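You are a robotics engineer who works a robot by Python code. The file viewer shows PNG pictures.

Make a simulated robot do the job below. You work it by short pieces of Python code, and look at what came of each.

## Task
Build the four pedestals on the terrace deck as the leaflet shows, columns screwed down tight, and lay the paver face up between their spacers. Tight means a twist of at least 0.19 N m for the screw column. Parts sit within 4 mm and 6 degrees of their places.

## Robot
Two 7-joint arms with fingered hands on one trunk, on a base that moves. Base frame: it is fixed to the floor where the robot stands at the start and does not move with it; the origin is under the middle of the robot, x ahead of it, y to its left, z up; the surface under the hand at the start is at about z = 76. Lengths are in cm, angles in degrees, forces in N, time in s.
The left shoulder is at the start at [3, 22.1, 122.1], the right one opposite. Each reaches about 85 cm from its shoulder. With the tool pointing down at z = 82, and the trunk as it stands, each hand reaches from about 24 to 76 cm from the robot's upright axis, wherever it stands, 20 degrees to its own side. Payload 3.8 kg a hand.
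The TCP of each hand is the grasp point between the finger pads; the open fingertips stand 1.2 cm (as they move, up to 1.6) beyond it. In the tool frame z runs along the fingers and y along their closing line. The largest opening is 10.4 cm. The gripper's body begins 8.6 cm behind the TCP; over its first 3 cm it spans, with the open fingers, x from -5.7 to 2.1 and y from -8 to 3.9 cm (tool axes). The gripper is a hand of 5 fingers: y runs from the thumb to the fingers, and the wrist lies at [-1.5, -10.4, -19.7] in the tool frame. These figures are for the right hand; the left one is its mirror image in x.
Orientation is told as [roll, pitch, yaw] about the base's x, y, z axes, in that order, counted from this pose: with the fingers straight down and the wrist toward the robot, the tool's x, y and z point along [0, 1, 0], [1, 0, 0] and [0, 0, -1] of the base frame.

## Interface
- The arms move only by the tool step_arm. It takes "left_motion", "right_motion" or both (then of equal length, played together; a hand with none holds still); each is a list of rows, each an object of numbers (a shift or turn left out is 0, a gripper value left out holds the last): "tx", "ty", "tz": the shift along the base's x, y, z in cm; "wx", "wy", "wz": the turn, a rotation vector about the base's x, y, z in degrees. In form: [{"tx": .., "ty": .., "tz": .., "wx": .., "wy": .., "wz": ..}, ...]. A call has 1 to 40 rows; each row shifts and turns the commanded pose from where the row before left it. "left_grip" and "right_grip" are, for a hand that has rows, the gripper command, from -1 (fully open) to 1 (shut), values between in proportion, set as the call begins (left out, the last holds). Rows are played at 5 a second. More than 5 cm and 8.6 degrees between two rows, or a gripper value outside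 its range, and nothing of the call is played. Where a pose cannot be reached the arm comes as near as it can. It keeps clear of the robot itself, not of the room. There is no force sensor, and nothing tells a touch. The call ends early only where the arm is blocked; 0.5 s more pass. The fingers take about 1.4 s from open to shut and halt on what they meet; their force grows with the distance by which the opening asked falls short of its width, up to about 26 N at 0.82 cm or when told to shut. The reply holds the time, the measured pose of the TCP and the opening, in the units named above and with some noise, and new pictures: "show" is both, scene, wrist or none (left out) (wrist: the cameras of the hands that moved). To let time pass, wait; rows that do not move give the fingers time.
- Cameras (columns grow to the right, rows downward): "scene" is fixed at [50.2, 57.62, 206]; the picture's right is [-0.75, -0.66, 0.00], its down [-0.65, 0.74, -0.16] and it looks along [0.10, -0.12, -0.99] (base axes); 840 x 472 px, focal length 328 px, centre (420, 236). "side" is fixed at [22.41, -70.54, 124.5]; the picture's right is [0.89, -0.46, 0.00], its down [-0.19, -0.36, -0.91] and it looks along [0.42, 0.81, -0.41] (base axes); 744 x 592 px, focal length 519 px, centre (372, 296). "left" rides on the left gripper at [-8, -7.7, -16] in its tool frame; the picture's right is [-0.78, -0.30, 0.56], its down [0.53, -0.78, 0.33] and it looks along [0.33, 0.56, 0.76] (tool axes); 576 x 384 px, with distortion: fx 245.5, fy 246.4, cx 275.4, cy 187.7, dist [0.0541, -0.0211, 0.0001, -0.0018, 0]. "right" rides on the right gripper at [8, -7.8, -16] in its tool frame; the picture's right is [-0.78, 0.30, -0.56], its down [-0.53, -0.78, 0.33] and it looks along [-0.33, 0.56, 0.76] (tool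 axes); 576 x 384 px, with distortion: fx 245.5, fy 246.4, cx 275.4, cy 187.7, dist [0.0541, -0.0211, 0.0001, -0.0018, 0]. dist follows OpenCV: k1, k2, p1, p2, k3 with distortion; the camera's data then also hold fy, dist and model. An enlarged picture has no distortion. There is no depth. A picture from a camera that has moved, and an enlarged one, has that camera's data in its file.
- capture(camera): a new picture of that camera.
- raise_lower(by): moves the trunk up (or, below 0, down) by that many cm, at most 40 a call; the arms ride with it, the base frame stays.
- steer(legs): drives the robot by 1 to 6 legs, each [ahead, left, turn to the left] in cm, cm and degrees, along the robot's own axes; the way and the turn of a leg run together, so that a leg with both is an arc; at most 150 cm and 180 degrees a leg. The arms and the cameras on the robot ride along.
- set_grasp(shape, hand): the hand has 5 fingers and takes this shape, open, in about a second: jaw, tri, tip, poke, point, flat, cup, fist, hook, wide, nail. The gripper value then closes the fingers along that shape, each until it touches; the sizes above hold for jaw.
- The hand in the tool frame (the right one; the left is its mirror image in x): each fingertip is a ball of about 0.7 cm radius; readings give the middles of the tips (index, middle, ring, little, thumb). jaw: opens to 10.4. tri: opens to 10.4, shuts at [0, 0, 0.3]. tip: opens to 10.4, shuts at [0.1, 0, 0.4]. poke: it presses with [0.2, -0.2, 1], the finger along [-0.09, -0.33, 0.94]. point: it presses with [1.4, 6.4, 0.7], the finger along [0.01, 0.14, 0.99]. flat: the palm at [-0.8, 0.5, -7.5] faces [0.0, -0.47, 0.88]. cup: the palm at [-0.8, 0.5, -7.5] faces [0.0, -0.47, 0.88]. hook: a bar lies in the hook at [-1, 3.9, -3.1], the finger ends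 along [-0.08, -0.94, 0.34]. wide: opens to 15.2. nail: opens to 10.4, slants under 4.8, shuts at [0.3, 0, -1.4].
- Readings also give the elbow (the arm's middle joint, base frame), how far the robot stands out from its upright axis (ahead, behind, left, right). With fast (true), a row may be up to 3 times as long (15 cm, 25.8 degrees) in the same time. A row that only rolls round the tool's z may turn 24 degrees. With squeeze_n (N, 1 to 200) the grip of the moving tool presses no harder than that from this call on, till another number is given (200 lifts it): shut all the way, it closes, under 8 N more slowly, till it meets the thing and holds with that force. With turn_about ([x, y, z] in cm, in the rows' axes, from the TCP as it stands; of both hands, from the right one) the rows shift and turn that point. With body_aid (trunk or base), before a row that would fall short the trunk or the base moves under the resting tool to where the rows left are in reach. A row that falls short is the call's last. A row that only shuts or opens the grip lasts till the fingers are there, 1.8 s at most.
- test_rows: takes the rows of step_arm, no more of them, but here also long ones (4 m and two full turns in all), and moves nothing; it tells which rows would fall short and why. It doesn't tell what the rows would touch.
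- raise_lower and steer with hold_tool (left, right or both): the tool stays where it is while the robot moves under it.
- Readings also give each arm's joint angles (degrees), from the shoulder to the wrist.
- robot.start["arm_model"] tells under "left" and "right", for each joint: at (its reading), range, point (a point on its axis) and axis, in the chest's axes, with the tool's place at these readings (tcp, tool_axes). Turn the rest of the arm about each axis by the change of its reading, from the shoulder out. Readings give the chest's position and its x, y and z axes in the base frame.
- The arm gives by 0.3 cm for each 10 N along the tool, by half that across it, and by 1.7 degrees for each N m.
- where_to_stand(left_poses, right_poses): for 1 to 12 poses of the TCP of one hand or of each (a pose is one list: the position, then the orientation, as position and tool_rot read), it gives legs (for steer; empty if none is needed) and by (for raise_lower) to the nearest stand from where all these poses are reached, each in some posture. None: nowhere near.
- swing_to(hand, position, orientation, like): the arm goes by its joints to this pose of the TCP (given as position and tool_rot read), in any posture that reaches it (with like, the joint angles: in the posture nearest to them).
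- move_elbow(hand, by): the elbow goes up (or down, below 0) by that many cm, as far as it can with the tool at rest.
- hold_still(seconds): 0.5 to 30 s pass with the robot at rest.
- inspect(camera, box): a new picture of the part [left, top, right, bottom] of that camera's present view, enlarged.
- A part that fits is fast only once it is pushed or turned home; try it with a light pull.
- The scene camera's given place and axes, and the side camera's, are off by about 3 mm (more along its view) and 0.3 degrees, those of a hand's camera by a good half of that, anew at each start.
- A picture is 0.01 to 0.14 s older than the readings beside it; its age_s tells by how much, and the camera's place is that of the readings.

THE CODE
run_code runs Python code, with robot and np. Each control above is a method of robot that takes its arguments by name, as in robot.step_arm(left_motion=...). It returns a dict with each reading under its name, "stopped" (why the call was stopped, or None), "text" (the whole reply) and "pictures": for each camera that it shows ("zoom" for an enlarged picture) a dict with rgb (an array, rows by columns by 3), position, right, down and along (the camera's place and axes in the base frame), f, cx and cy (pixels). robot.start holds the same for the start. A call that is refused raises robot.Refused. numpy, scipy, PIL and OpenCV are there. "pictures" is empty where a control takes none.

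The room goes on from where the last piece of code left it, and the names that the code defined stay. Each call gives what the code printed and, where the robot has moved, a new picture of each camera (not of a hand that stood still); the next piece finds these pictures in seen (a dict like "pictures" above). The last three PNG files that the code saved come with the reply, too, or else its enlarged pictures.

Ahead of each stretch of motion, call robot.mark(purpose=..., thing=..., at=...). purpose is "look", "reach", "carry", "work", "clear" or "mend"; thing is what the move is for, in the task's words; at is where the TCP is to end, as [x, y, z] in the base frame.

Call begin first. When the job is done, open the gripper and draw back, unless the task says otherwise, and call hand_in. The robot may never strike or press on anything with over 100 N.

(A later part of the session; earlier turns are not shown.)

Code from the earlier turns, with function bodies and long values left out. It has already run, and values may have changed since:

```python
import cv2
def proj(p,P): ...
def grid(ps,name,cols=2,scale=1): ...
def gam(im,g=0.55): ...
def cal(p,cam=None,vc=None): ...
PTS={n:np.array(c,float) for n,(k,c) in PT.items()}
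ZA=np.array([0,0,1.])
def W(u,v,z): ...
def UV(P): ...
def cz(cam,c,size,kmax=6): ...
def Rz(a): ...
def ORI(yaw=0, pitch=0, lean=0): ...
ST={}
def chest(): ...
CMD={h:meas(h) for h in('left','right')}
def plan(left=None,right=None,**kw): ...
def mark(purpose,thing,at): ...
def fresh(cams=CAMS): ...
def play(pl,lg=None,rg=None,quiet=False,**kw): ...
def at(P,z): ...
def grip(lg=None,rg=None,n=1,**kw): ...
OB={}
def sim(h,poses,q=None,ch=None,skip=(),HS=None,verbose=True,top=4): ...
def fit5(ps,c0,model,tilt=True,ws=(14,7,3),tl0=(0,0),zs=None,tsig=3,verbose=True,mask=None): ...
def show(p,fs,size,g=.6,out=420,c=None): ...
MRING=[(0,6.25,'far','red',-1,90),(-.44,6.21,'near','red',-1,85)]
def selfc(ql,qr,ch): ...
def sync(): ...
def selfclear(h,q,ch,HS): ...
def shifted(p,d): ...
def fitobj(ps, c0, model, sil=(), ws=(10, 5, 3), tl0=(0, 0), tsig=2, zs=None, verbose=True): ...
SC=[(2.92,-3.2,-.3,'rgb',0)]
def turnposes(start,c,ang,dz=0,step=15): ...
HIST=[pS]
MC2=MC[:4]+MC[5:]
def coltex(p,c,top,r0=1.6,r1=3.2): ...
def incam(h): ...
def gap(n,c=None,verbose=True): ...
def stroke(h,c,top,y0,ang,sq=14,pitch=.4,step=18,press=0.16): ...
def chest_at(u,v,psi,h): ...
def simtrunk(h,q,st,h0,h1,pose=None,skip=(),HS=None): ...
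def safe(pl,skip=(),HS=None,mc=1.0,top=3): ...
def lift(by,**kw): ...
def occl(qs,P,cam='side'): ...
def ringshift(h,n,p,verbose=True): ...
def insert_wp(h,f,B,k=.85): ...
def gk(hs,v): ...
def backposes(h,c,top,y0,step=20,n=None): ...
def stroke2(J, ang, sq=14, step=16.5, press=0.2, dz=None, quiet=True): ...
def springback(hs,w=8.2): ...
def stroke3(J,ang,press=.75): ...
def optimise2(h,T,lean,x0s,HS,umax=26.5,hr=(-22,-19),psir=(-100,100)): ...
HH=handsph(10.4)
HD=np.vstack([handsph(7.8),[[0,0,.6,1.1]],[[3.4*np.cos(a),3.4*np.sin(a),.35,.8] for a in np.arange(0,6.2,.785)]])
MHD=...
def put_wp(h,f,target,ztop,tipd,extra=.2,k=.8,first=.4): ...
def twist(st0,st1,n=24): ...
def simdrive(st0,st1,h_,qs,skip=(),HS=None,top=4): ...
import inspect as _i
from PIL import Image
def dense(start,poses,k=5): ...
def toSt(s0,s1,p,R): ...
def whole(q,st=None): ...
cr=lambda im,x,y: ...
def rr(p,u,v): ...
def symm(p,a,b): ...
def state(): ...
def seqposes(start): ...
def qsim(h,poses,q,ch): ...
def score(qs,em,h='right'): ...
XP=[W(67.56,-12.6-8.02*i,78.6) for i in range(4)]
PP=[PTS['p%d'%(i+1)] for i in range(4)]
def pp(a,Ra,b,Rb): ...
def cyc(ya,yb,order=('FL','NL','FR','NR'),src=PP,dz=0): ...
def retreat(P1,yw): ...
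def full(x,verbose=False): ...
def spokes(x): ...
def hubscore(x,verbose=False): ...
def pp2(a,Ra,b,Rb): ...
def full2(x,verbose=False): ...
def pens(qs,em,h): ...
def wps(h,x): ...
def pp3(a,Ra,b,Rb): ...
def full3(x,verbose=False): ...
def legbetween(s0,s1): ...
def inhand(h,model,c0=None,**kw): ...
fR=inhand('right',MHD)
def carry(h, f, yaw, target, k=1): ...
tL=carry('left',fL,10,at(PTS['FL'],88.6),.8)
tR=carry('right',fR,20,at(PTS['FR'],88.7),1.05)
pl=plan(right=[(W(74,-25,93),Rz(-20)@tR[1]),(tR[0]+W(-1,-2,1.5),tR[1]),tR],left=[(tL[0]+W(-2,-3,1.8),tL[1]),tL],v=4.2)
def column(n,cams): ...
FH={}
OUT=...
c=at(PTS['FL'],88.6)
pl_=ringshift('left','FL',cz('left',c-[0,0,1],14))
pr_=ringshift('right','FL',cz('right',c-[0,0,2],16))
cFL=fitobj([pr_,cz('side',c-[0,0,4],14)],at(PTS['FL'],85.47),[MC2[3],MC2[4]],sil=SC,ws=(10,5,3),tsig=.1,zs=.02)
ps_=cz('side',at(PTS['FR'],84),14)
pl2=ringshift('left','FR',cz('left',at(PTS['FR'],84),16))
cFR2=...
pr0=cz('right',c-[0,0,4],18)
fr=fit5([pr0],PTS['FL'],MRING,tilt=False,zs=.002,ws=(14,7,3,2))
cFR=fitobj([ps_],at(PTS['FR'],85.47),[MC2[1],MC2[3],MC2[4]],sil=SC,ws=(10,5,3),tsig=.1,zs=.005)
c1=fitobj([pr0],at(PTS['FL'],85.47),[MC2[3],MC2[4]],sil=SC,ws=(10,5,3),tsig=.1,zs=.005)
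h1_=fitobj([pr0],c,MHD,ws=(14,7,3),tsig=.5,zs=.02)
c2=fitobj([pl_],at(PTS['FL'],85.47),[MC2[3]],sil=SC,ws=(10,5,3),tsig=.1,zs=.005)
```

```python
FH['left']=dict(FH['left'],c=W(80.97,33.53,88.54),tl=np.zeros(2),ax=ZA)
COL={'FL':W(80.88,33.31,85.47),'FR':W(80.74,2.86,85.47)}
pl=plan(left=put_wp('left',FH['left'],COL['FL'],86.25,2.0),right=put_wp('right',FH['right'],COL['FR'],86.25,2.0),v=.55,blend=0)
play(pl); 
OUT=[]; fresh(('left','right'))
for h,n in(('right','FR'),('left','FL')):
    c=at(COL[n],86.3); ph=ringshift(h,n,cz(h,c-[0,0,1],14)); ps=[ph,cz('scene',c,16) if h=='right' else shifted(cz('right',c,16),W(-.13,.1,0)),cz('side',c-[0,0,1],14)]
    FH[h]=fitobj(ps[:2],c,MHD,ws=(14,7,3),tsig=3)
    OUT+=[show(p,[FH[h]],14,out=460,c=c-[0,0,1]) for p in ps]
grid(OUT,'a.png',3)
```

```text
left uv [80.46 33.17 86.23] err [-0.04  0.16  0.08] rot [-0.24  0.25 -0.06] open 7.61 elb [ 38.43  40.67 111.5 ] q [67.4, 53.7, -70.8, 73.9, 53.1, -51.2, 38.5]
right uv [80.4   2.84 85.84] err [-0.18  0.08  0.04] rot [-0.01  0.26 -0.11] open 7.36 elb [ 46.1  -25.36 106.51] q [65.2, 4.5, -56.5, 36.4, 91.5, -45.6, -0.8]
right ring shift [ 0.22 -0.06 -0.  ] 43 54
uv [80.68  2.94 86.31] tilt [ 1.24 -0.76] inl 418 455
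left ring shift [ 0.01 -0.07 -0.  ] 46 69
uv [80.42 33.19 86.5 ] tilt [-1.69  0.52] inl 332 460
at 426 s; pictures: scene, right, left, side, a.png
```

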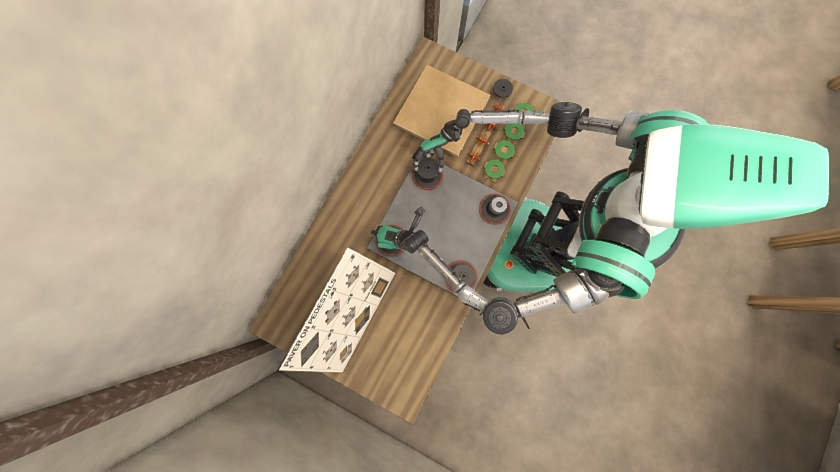

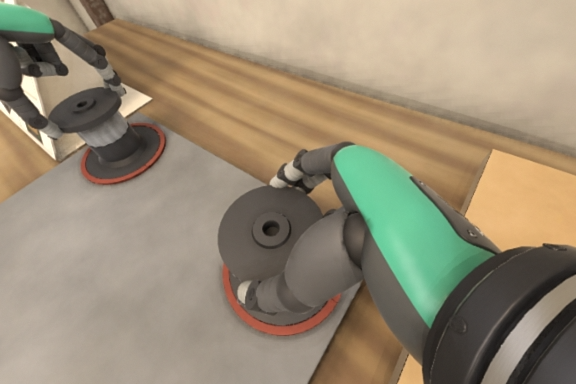

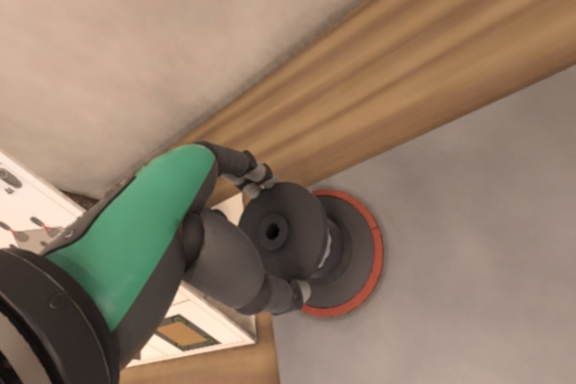

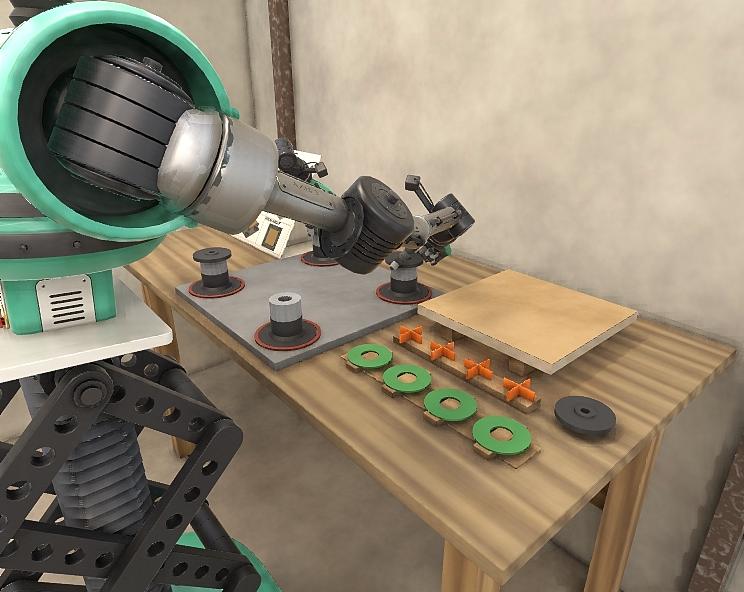

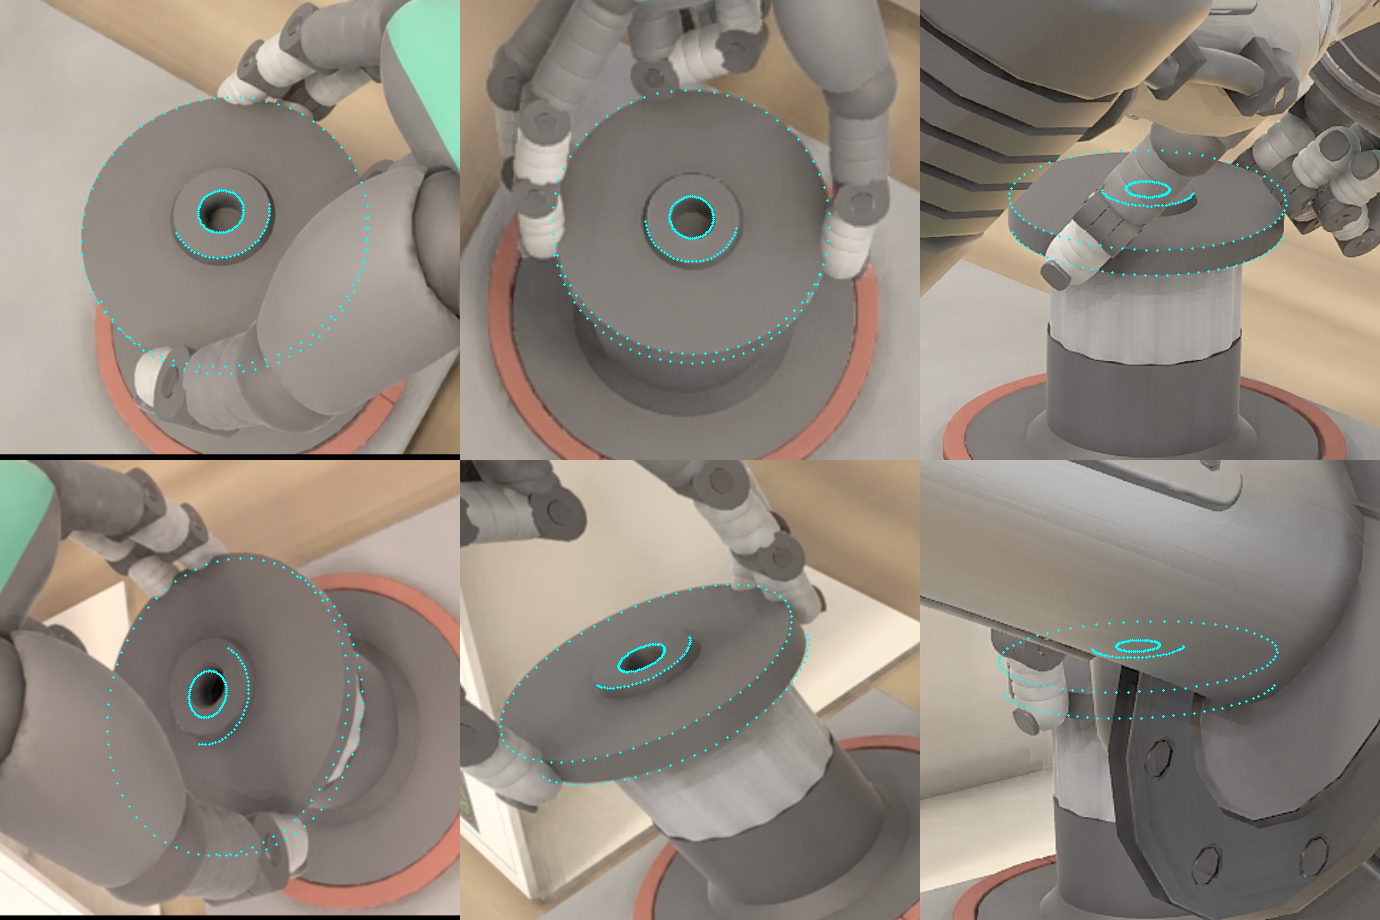

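```python
c=at(COL['FL'],86.25); OUT=[]
for cam in('left','right'):
    p=cz(cam,c-[0,0,1.5],15)
    cc=fitobj([p],COL['FL'],[MC2[3]],sil=[(2.92,-3.2,-2,'rgb',0)] if cam=='right' else (),ws=(12,6,3),tsig=.1,zs=.005)
    hh_=fitobj([p],c,MHD,ws=(14,7,3),tsig=1.5,zs=.005); print(cam,UV(hh_['c']-cc['c']).round(2),UV(hh_['c']-p['position']).round(1))
    OUT.append(show(p,[hh_,cc],14,out=600,c=c-[0,0,1.5]))
grid(OUT,'a.png',2)
```

```text
uv [80.74 33.34 85.47] tilt [-0. -0.] inl 42 42
uv [80.78 33.4  86.25] tilt [-1.46  0.79] inl 185 231
left [0.04 0.05 0.78] [  6.4   9.7 -15.8]
uv [80.6  33.43 85.47] tilt [-0.01 -0.02] inl 78 82
uv [80.61 33.64 86.25] tilt [-1.01  0.78] inl 265 288
right [0.01 0.21 0.78] [  5.3  37.6 -17.2]
at 426 s; pictures: a.png
```

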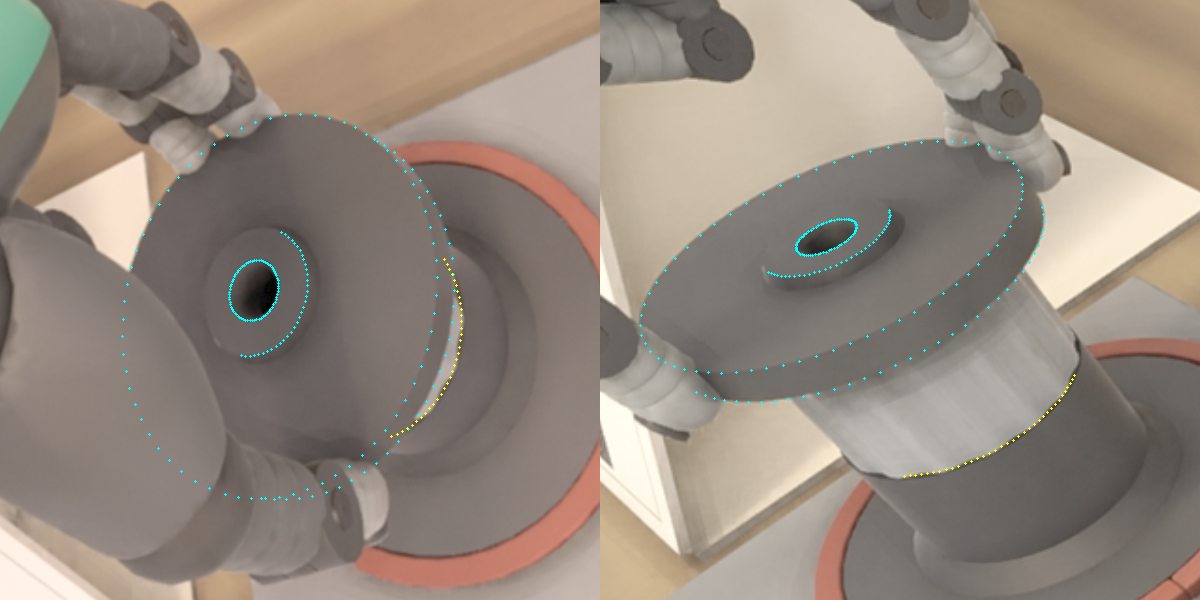

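```python
for n in('FR','FL'): OB[n]=(PTS[n],4.2,77,86.6)
for i in range(4): OB['p%d'%(i+1)]=(PP[i],4.0,76,77.55); OB['x%d'%(i+1)]=(XP[i],2.8,76,79.1)
sync(); pR,pL=CMD['right'][0],CMD['left'][0]
mark('clear','head',pR+[0,0,4]); grip(lg=-1,rg=-1)
R1=ORI(8); g1=at(PTS['h1'],78.1)+.1*R1[:,1]
pl=plan(right=[(pR+[0,0,4.5],None),(W(76,-22,90),ORI(12,0,-8)),(at(g1,86.5)+W(0,2,0),R1),(at(g1,82.5),R1)],left=[(pL+[0,0,4.5],None),(W(76,29,93),ORI(-5)),(W(70,23,93),ORI(-25))],v=4.2)
mark('reach','head',g1)
if safe(pl,HS=HH,skip=('FR','FL'),top=4): play(pl); sync()
OUT=[]
for n in('FR','FL'):
    c=at(COL[n],86.25); ps=[cz('scene',c,15),cz('side',c,15)]+([ringshift('left',n,cz('left',c,15))] if n=='FL' else [])
    f=fitobj(ps,c,MHD,ws=(10,5,3),tsig=2); OUT+=[show(p,[f],13,out=400) for p in ps]
p=cz('right',PTS['h1'],14); f=fitobj([p],PTS['h1'],MHD,ws=(14,7,3),tsig=.2,zs=.01); OUT.append(show(p,[f],14,out=400))
grid(OUT,'a.png',3)
```

```text
left uv [80.49 32.92 86.45] err [ 0.02 -0.22  0.27] rot [-0.02 -0.06 -0.05] open 10.3 elb [ 38.57  40.43 111.41] q [67.5, 53.7, -70.7, 74.0, 53.2, -51.3, 38.5]
right uv [80.54  2.83 85.74] err [ 0.15 -0.04 -0.15] rot [ 0.03  0.02 -0.06] open 10.4 elb [ 46.1  -25.36 106.51] q [65.2, 4.5, -56.4, 36.2, 91.5, -45.5, -1.0]
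left tips [[-0.95, 5.62, 0.35], [0.82, 5.91, 0.39], [2.46, -0.64, -5.67], [3.72, -0.78, -6.29], [-0.05, -5.88, 0.21]]
right tips [[0.88, 5.88, 0.24], [-0.93, 5.9, 0.33], [-2.54, -0.69, -5.56], [-3.65, -0.81, -6.29], [0.01, -6.0, 0.25]]
left err 0.0 q [ 68.  69. -69. 105.  72. -51.  13.] margin 39 j4 el [ 33.  45. 115.] [('leaf', (4.5, 42, 0)), ('wedge', (12.4, 42, 0)), ('deck', (12.9, 27, 0)), ('NL', (12.9, 29, 14))]
right err 0.0 q [ 56.  72. -70.  84.  77. -35.   4.] margin 29 j2 el [ 29. -52. 113.] [('paver', (4.2, 33, 12)), ('x1', (9.0, 29, 0)), ('x2', (9.0, 29, 0)), ('x4', (10.0, 29, 6))]
left uv [70.01 22.84 93.18] err [ 0.01 -0.16  0.18] rot [ 0.36 -0.17  0.29] open 10.29 elb [ 32.34  44.68 114.33] q [66.0, 69.1, -66.8, 105.7, 70.4, -52.4, 14.0]
right uv [ 70.26 -46.52  82.28] err [ 0.06 -0.06 -0.22] rot [ 0.21 -0.07 -0.11] open 10.4 elb [ 29.27 -52.38 112.8 ] q [55.0, 71.4, -68.5, 83.3, 77.3, -34.8, 3.9]
uv [80.68  3.   86.22] tilt [ 0.83 -3.75] inl 248 294
left ring shift [ 0.16  0.1  -0.  ] 46 63
uv [80.76 33.27 86.34] tilt [-2.02 -0.34] inl 219 273
uv [ 70.12 -46.51  78.09] tilt [-0.04 -0.17] inl 247 271
at 432 s; pictures: scene, right, left, side, a.png
```

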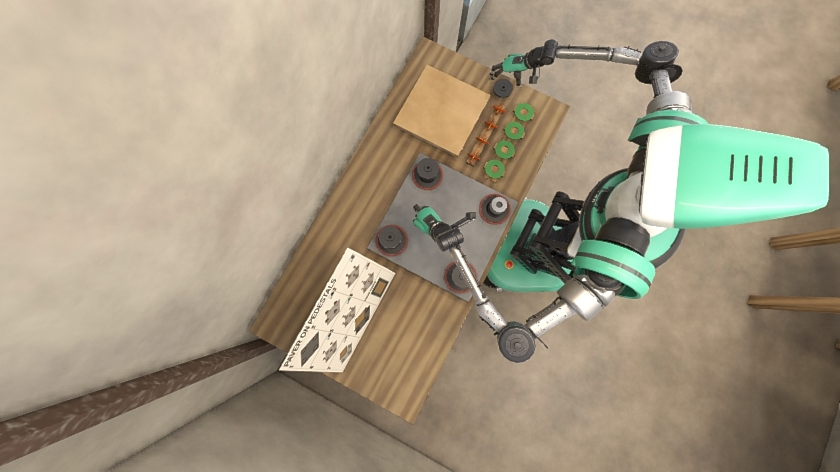

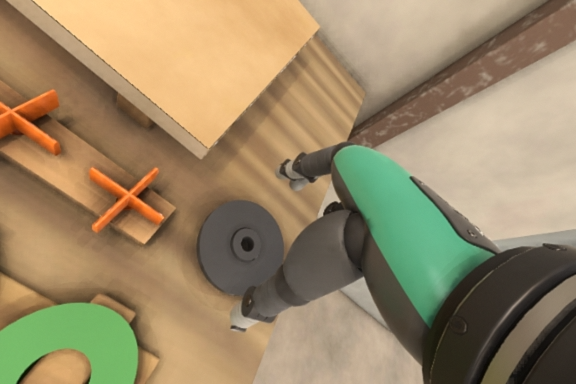

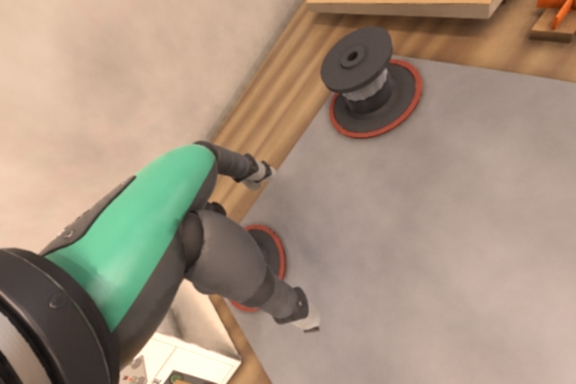

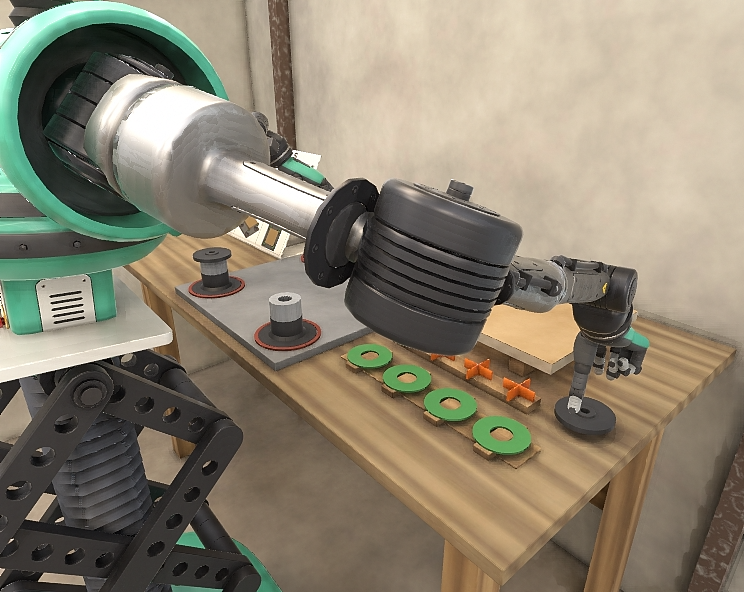

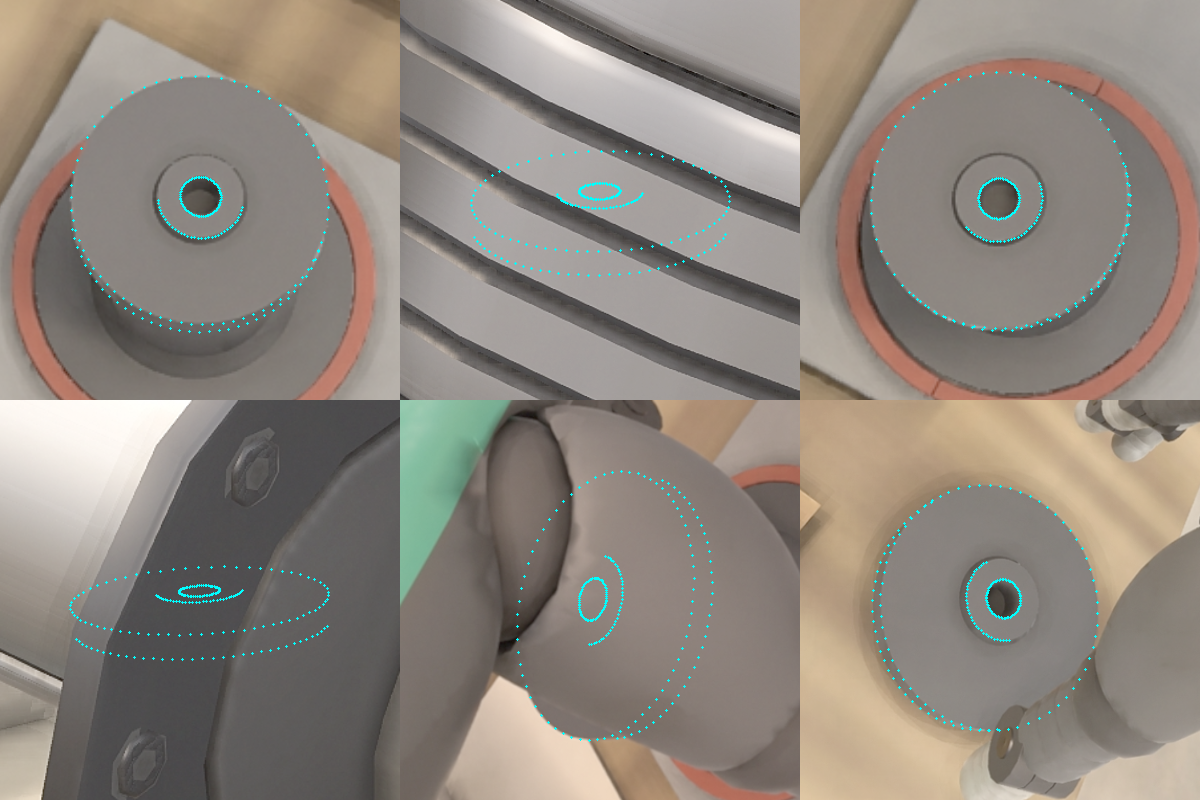

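```python
V3=dict(x4=cz('right',XP[3],10),x3=cz('right',XP[2],10),p4=cz('right',PP[3],13),pav=cz('right',W(78,-33,80),22),FR=cz('left',PTS['FR']+[0,0,4],18),sx4=cz('side',XP[3],10))
c=at(COL['FR'],86.25); fFR=fitobj([ringshift('left','FR',V3['FR']),cz('scene',c,15)],c,MHD,ws=(10,5,3),tsig=2)
colNR=fitobj([cz('side',at(PTS['NR'],84),13),cz('scene',at(PTS['NR'],85),14)],at(PTS['NR'],85.47),MC2[:4],sil=(),ws=(10,5,3),tsig=.3)
g1=at(f['c'],78.12)+.1*R1[:,1]
pl=plan(right=[(at(g1,80.5),R1),(g1,R1)],v=2.0,blend=0)
if safe(pl,HS=HH):
    play(pl); grip(rg=1,squeeze_n=10); sync()
    f=fitobj([cz('right',PTS['h1'],14),cz('side',PTS['h1'],14)],PTS['h1'],MHD,ws=(14,7,3),tsig=1)
    COL['NR']=colNR['c']; tR=carry('right',f,55,at(COL['NR'],88.5),0); p0=CMD['right'][0]
    pl=plan(right=[(p0+[0,0,4],None),(W(65,-36,88),ORI(18)),(W(57,-12,90),ORI(42)),(tR[0]+W(1,-2,1.2),tR[1]),tR],v=[2.2,4,4.2,4,2])
    mark('carry','head',tR[0]); ok=safe(pl,HS=HD,mc=.6,top=5); print(np.round(selfclear('right',sim.last['qs'][-1],chest(),HD),1),selfc(ST['left_joint angles'],sim.last['qs'][-1],chest()),sim.last['qs'].max(0).round(0))
    if ok and 7.2<ST['right_opening']<8.5: play(pl); sync()
c=at(COL['NR'],88.5); ps=[ringshift('right','NR',cz('right',c-[0,0,1],14)),cz('side',c-[0,0,1.5],14),cz('scene',c,16)]
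FH['right']=fitobj(ps[:2],c,MHD,ws=(14,7,3),tsig=2)
grid([show(p,[FH['right']],14,out=460,c=c-[0,0,1.5]) for p in ps]+[show(V3['FR'],[fFR],14,out=460)],'a.png',4)
```

```text
left ring shift [ 0.13  0.19 -0.  ] 60 92
uv [80.69  3.   86.17] tilt [-0.18 -0.13] inl 481 523
uv [50.18  2.96 85.44] tilt [-0.03  0.01] inl 378 400
right err 0.0 q [ 52.  67. -70.  78.  77. -30.   2.] margin 61 j4 el [ 30. -51. 111.] [('paver', (4.9, 31, 3)), ('table', (6.2, 27, 3)), ('p4', (15.8, 27, 3))]
right uv [ 70.14 -46.37  78.15] err [-0.08  0.12  0.03] rot [ 0.2   0.03 -0.01] open 10.4 elb [ 29.95 -51.41 111.58] q [54.6, 68.1, -73.1, 78.6, 77.7, -29.4, 2.9]
right uv [ 70.15 -46.38  78.17] err [-0.08  0.11  0.05] rot [ 0.21 -0.07 -0.11] open 7.83 elb [ 29.95 -51.41 111.58] q [54.6, 68.1, -73.1, 78.6, 77.5, -29.4, 3.1]
right tips [[0.85, 4.49, 0.45], [-0.88, 4.67, 0.38], [-2.55, -0.66, -6.06], [-3.67, -0.83, -6.61], [-0.01, -4.62, 0.29]]
uv [ 70.06 -46.44  78.1 ] tilt [-1.01  1.53] inl 292 418
right err 0.0 q [ 61.  33. -81. 125.  40. -66.  35.] margin 15 j4 el [ 41. -39. 105.] [('NR', (1.3, 46, 16)), ('paver', (2.8, 48, 2)), ('table', (7.3, 27, 0)), ('p4', (9.0, 47, 4)), ('p1', (10.0, 51, 16))]
[4.2 4.6] 16.748939148997433 [ 62.  79. -71. 129.  77. -31.  35.]
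right uv [50.16  3.05 88.64] err [ 0.02 -0.01  0.09] rot [-0.39 -0.28 -0.01] open 7.61 elb [ 41.57 -38.97 105.6 ] q [61.5, 32.7, -81.6, 125.5, 40.0, -66.7, 35.7]
right ring shift [ 0.05 -0.02 -0.  ] 47 71
uv [50.31  2.98 88.59] tilt [-0.51 -0.08] inl 420 492
at 438 s; pictures: scene, right, side, a.png
```

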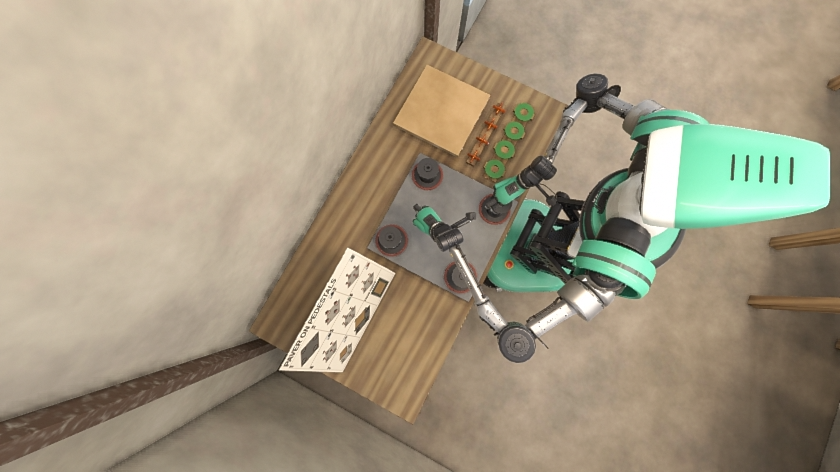

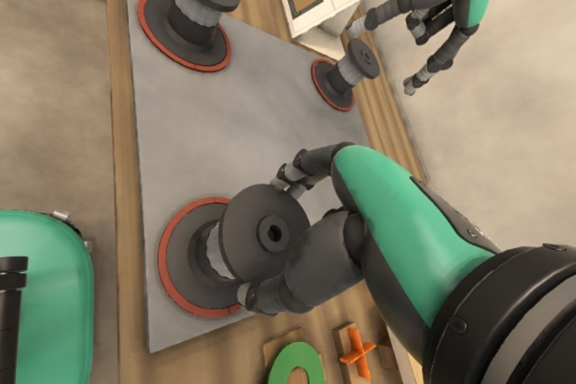

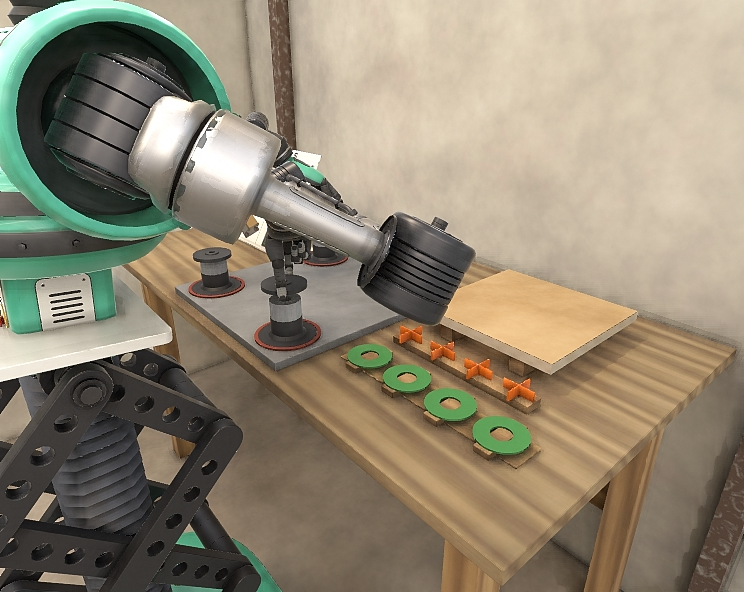

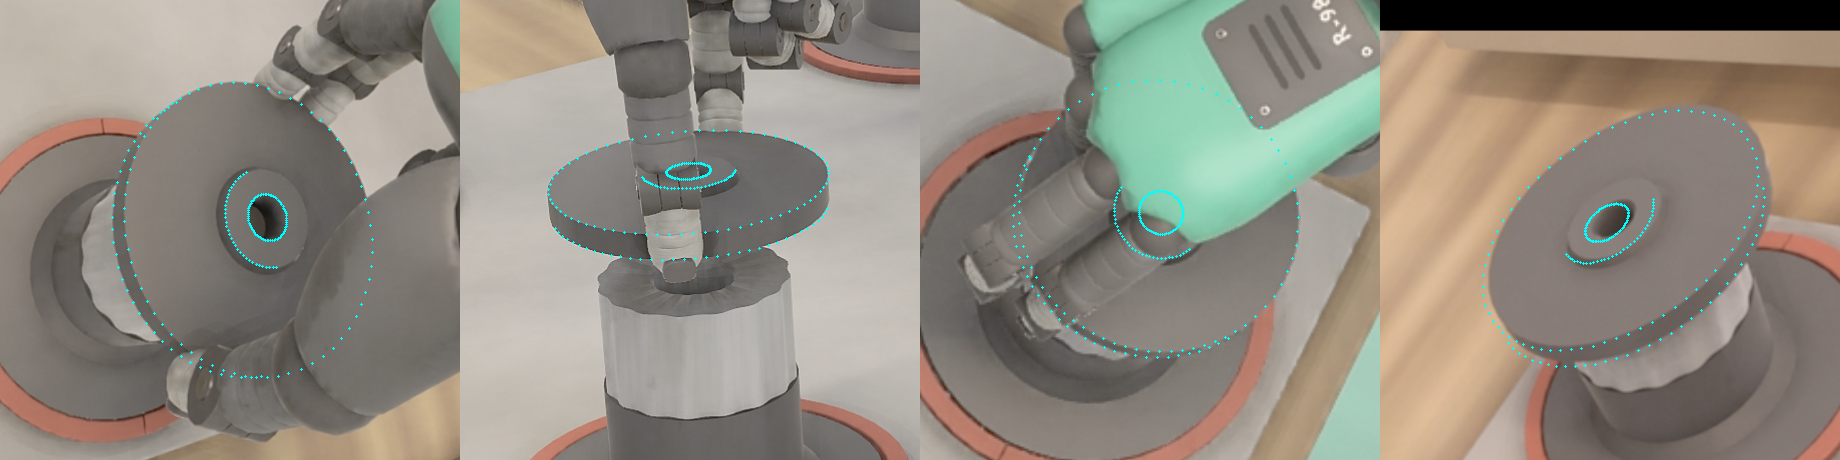

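```python
import os,glob,json,linecache
fs=sorted(glob.glob('*_zoom.png'),key=lambda s:int(s.split('_')[0])); print(len(fs),fs[:3],fs[-3:])
im=Image.open(fs[-2]); print(im.size,im.info)
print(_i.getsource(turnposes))
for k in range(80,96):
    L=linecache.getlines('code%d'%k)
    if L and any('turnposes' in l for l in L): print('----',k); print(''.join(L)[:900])
```

```text
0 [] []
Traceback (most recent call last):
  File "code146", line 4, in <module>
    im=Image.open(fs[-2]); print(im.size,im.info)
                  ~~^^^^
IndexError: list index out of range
at 438 s; pictures: none, as the robot has not moved
```

```python
print(sorted(glob.glob('*.png'))[:40])
found=[]
def walk(o,name,d=0):
    if isinstance(o,dict) and 'rgb' in o and 'position' in o: found.append((name,o)); return
    if d>3: return
    if isinstance(o,dict):
        for k,v in list(o.items())[:60]: walk(v,name+'[%r]'%(k,),d+1)
    elif isinstance(o,(list,tuple)):
        for i,v in enumerate(o[:80]): walk(v,name+'[%d]'%i,d+1)
for k,v in list(globals().items()):
    if not k.startswith('_') and k not in('found',): walk(v,k)
for name,p in found:
    try:
        cx=np.array(p['along']); d=p['position']
        vis=[n for n in('NR','FR') if all(0<proj(p,at(PTS[n],84))[i]<p['rgb'].shape[1-i] for i in(0,1))]
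        s=p['f']/np.linalg.norm(at(PTS[vis[0]],84)-d) if vis else 0
        if vis and s>14: print(name,p.get('cam'),vis,round(s),p.get('clock',''))
    except Exception as e: pass
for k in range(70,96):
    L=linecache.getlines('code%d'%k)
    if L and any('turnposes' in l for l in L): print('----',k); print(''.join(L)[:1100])
```

```text
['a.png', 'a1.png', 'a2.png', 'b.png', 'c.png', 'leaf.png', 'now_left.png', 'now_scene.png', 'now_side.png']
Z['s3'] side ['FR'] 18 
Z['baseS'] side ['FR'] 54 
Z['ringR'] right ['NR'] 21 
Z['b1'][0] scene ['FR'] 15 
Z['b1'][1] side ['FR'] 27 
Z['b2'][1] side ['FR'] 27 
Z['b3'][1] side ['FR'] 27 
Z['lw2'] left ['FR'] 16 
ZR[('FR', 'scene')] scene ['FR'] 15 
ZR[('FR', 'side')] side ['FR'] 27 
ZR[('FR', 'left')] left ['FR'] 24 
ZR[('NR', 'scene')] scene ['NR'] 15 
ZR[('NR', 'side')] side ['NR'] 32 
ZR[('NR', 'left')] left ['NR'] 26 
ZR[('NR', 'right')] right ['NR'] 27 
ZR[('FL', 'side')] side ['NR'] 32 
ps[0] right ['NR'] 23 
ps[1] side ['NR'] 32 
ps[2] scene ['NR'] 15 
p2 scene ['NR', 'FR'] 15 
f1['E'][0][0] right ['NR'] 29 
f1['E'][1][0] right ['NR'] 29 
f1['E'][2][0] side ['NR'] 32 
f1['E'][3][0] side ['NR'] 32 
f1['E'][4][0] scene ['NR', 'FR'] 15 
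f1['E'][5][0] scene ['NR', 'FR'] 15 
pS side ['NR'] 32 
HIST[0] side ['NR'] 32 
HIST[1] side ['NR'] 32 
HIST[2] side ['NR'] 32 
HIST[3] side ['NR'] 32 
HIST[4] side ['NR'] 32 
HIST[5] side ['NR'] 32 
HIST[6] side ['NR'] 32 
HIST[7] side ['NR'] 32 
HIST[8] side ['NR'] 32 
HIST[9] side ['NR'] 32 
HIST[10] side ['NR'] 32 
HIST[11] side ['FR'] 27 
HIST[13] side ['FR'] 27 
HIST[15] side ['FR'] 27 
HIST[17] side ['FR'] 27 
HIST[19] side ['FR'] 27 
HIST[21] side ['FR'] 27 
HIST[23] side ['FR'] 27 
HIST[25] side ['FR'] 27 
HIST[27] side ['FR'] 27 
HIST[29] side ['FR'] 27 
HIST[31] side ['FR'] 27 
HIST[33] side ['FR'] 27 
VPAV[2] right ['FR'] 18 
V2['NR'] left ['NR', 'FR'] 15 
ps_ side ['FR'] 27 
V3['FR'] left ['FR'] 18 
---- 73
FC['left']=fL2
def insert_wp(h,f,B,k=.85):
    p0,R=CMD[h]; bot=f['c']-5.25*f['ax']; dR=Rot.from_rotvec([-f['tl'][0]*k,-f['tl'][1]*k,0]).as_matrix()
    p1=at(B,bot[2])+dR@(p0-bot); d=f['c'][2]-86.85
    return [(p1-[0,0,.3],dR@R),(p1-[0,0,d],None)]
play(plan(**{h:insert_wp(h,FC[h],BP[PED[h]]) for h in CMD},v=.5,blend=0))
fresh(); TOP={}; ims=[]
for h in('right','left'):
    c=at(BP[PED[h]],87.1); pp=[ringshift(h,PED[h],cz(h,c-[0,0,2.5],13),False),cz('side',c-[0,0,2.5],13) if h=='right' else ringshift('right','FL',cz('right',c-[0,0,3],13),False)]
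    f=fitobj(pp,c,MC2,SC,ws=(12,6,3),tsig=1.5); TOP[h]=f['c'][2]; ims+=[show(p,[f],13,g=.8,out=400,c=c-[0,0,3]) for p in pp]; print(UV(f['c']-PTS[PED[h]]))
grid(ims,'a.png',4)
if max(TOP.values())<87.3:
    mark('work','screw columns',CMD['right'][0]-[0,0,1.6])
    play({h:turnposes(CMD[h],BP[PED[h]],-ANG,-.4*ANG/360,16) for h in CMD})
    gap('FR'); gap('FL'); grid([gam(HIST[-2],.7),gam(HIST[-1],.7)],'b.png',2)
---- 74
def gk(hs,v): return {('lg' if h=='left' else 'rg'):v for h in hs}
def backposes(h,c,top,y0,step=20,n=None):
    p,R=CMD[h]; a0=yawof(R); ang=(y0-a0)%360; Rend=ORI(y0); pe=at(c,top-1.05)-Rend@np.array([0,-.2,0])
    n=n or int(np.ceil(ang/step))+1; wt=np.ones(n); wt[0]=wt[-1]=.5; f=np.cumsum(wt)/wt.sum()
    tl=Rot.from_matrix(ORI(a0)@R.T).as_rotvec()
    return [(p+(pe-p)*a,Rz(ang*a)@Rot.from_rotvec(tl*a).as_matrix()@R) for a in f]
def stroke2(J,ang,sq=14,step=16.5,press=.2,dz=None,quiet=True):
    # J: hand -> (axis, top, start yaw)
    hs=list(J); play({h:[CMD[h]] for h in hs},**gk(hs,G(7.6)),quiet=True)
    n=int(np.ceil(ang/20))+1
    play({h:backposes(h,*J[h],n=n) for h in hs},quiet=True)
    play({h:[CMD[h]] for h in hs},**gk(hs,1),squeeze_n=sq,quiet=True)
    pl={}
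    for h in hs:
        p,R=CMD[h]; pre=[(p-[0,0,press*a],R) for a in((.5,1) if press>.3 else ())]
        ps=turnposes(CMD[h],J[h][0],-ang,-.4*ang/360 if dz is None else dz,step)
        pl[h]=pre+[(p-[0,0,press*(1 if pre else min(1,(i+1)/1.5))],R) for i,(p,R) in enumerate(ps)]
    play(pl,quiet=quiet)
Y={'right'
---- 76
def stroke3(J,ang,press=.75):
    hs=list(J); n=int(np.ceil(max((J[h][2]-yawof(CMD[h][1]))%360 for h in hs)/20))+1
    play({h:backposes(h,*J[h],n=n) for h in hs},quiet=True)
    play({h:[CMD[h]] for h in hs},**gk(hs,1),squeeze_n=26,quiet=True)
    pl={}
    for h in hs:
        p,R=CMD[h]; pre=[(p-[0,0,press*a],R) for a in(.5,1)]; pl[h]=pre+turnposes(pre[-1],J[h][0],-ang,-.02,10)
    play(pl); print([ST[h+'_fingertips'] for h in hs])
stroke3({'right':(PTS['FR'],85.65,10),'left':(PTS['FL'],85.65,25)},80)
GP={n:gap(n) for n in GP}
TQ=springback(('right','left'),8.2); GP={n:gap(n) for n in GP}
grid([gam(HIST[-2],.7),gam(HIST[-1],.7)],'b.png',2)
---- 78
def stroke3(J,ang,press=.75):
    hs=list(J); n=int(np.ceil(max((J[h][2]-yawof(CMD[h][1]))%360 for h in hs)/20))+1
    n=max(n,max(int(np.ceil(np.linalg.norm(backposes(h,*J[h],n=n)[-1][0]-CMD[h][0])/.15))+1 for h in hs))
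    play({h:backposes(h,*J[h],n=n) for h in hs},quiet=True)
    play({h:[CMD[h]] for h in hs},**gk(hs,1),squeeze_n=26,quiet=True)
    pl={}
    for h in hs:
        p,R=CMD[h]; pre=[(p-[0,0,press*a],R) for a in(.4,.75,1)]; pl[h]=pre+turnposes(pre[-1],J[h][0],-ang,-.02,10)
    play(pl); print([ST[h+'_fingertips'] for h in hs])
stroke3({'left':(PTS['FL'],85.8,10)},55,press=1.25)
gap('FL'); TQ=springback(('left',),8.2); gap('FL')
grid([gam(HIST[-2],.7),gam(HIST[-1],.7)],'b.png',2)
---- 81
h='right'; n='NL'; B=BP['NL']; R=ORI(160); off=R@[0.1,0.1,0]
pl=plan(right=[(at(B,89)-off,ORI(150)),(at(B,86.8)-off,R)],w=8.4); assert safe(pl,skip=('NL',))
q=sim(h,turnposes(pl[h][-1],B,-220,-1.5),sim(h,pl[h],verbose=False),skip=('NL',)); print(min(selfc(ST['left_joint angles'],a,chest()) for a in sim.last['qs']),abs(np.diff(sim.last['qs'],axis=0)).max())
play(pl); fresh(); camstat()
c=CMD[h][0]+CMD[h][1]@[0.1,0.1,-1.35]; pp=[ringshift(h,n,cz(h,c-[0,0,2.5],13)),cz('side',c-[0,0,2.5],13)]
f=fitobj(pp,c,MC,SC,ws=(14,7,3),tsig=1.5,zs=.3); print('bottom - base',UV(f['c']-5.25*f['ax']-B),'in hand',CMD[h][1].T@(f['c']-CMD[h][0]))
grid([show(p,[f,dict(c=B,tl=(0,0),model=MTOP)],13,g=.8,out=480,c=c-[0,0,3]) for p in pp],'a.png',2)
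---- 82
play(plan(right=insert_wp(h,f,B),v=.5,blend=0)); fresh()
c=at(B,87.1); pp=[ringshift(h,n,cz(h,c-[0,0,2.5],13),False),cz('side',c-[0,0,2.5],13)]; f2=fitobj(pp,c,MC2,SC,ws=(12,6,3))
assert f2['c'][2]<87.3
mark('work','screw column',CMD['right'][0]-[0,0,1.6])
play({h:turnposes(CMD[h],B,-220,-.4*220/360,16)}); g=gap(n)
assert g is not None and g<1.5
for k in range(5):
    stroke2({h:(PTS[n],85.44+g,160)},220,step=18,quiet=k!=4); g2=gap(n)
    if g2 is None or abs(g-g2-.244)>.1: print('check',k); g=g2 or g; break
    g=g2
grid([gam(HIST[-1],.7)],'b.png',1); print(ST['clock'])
at 438 s; pictures: none, as the robot has not moved
```

```python
def unwrap(p,c,s=8):
    d=p['position'][:2]-c[:2]; a0=np.arctan2(d[1],d[0]); th=a0+np.radians(np.arange(-75,75,1/s*1.5))
    prof=[(2.9,z) for z in np.arange(85.7,79.3,-.03)]+[(r,79.3-(r-2.9)*.9) for r in np.arange(2.9,3.6,.025)]+[(r,78.4) for r in np.arange(3.6,6.3,.04)]
    X=np.array([[c[0]+r*np.cos(th),c[1]+r*np.sin(th),z+0*th] for r,z in prof]).transpose(0,2,1)
    q=proj(p,X)-.5; return cv2.remap(p['rgb'],q[...,0].astype(np.float32),q[...,1].astype(np.float32),cv2.INTER_CUBIC)
def enh(im):
    g=np.log(im.mean(2)+8); g=cv2.GaussianBlur(g,(0,0),1.5); g=g-cv2.blur(g,(61,1)); return np.clip(128+g*2200,0,255).astype(np.uint8)[...,None].repeat(3,2)
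OUT=[]; UW={}
for n,old,new in(('NR',HIST[10],cz('side',at(PTS['NR'],82),14)),('FR',HIST[33],ps_)):
    for k,p in(('old',old),('new',new)):
        p=cal(p,'side'); f=fitobj([p],at(PTS[n],85.47),[MC2[3]],sil=[(2.92,-3.2,-2,'rgb',0),(2.95,-6,-3.8,'log',0)],ws=(10,5,3),tsig=.1,zs=.005); UW[n,k]=unwrap(p,f['c'])
        OUT+=[gam(UW[n,k],.6),enh(UW[n,k])]
grid(OUT,'a.png',2)
```

```text
uv [50.21  3.01 85.47] tilt [0.02 0.01] inl 107 114
uv [50.16  2.89 85.47] tilt [-0. -0.] inl 104 114
uv [80.7   2.76 85.47] tilt [0.05 0.06] inl 113 114
uv [80.73  2.85 85.47] tilt [-0.07 -0.05] inl 113 114
at 438 s; pictures: a.png
```

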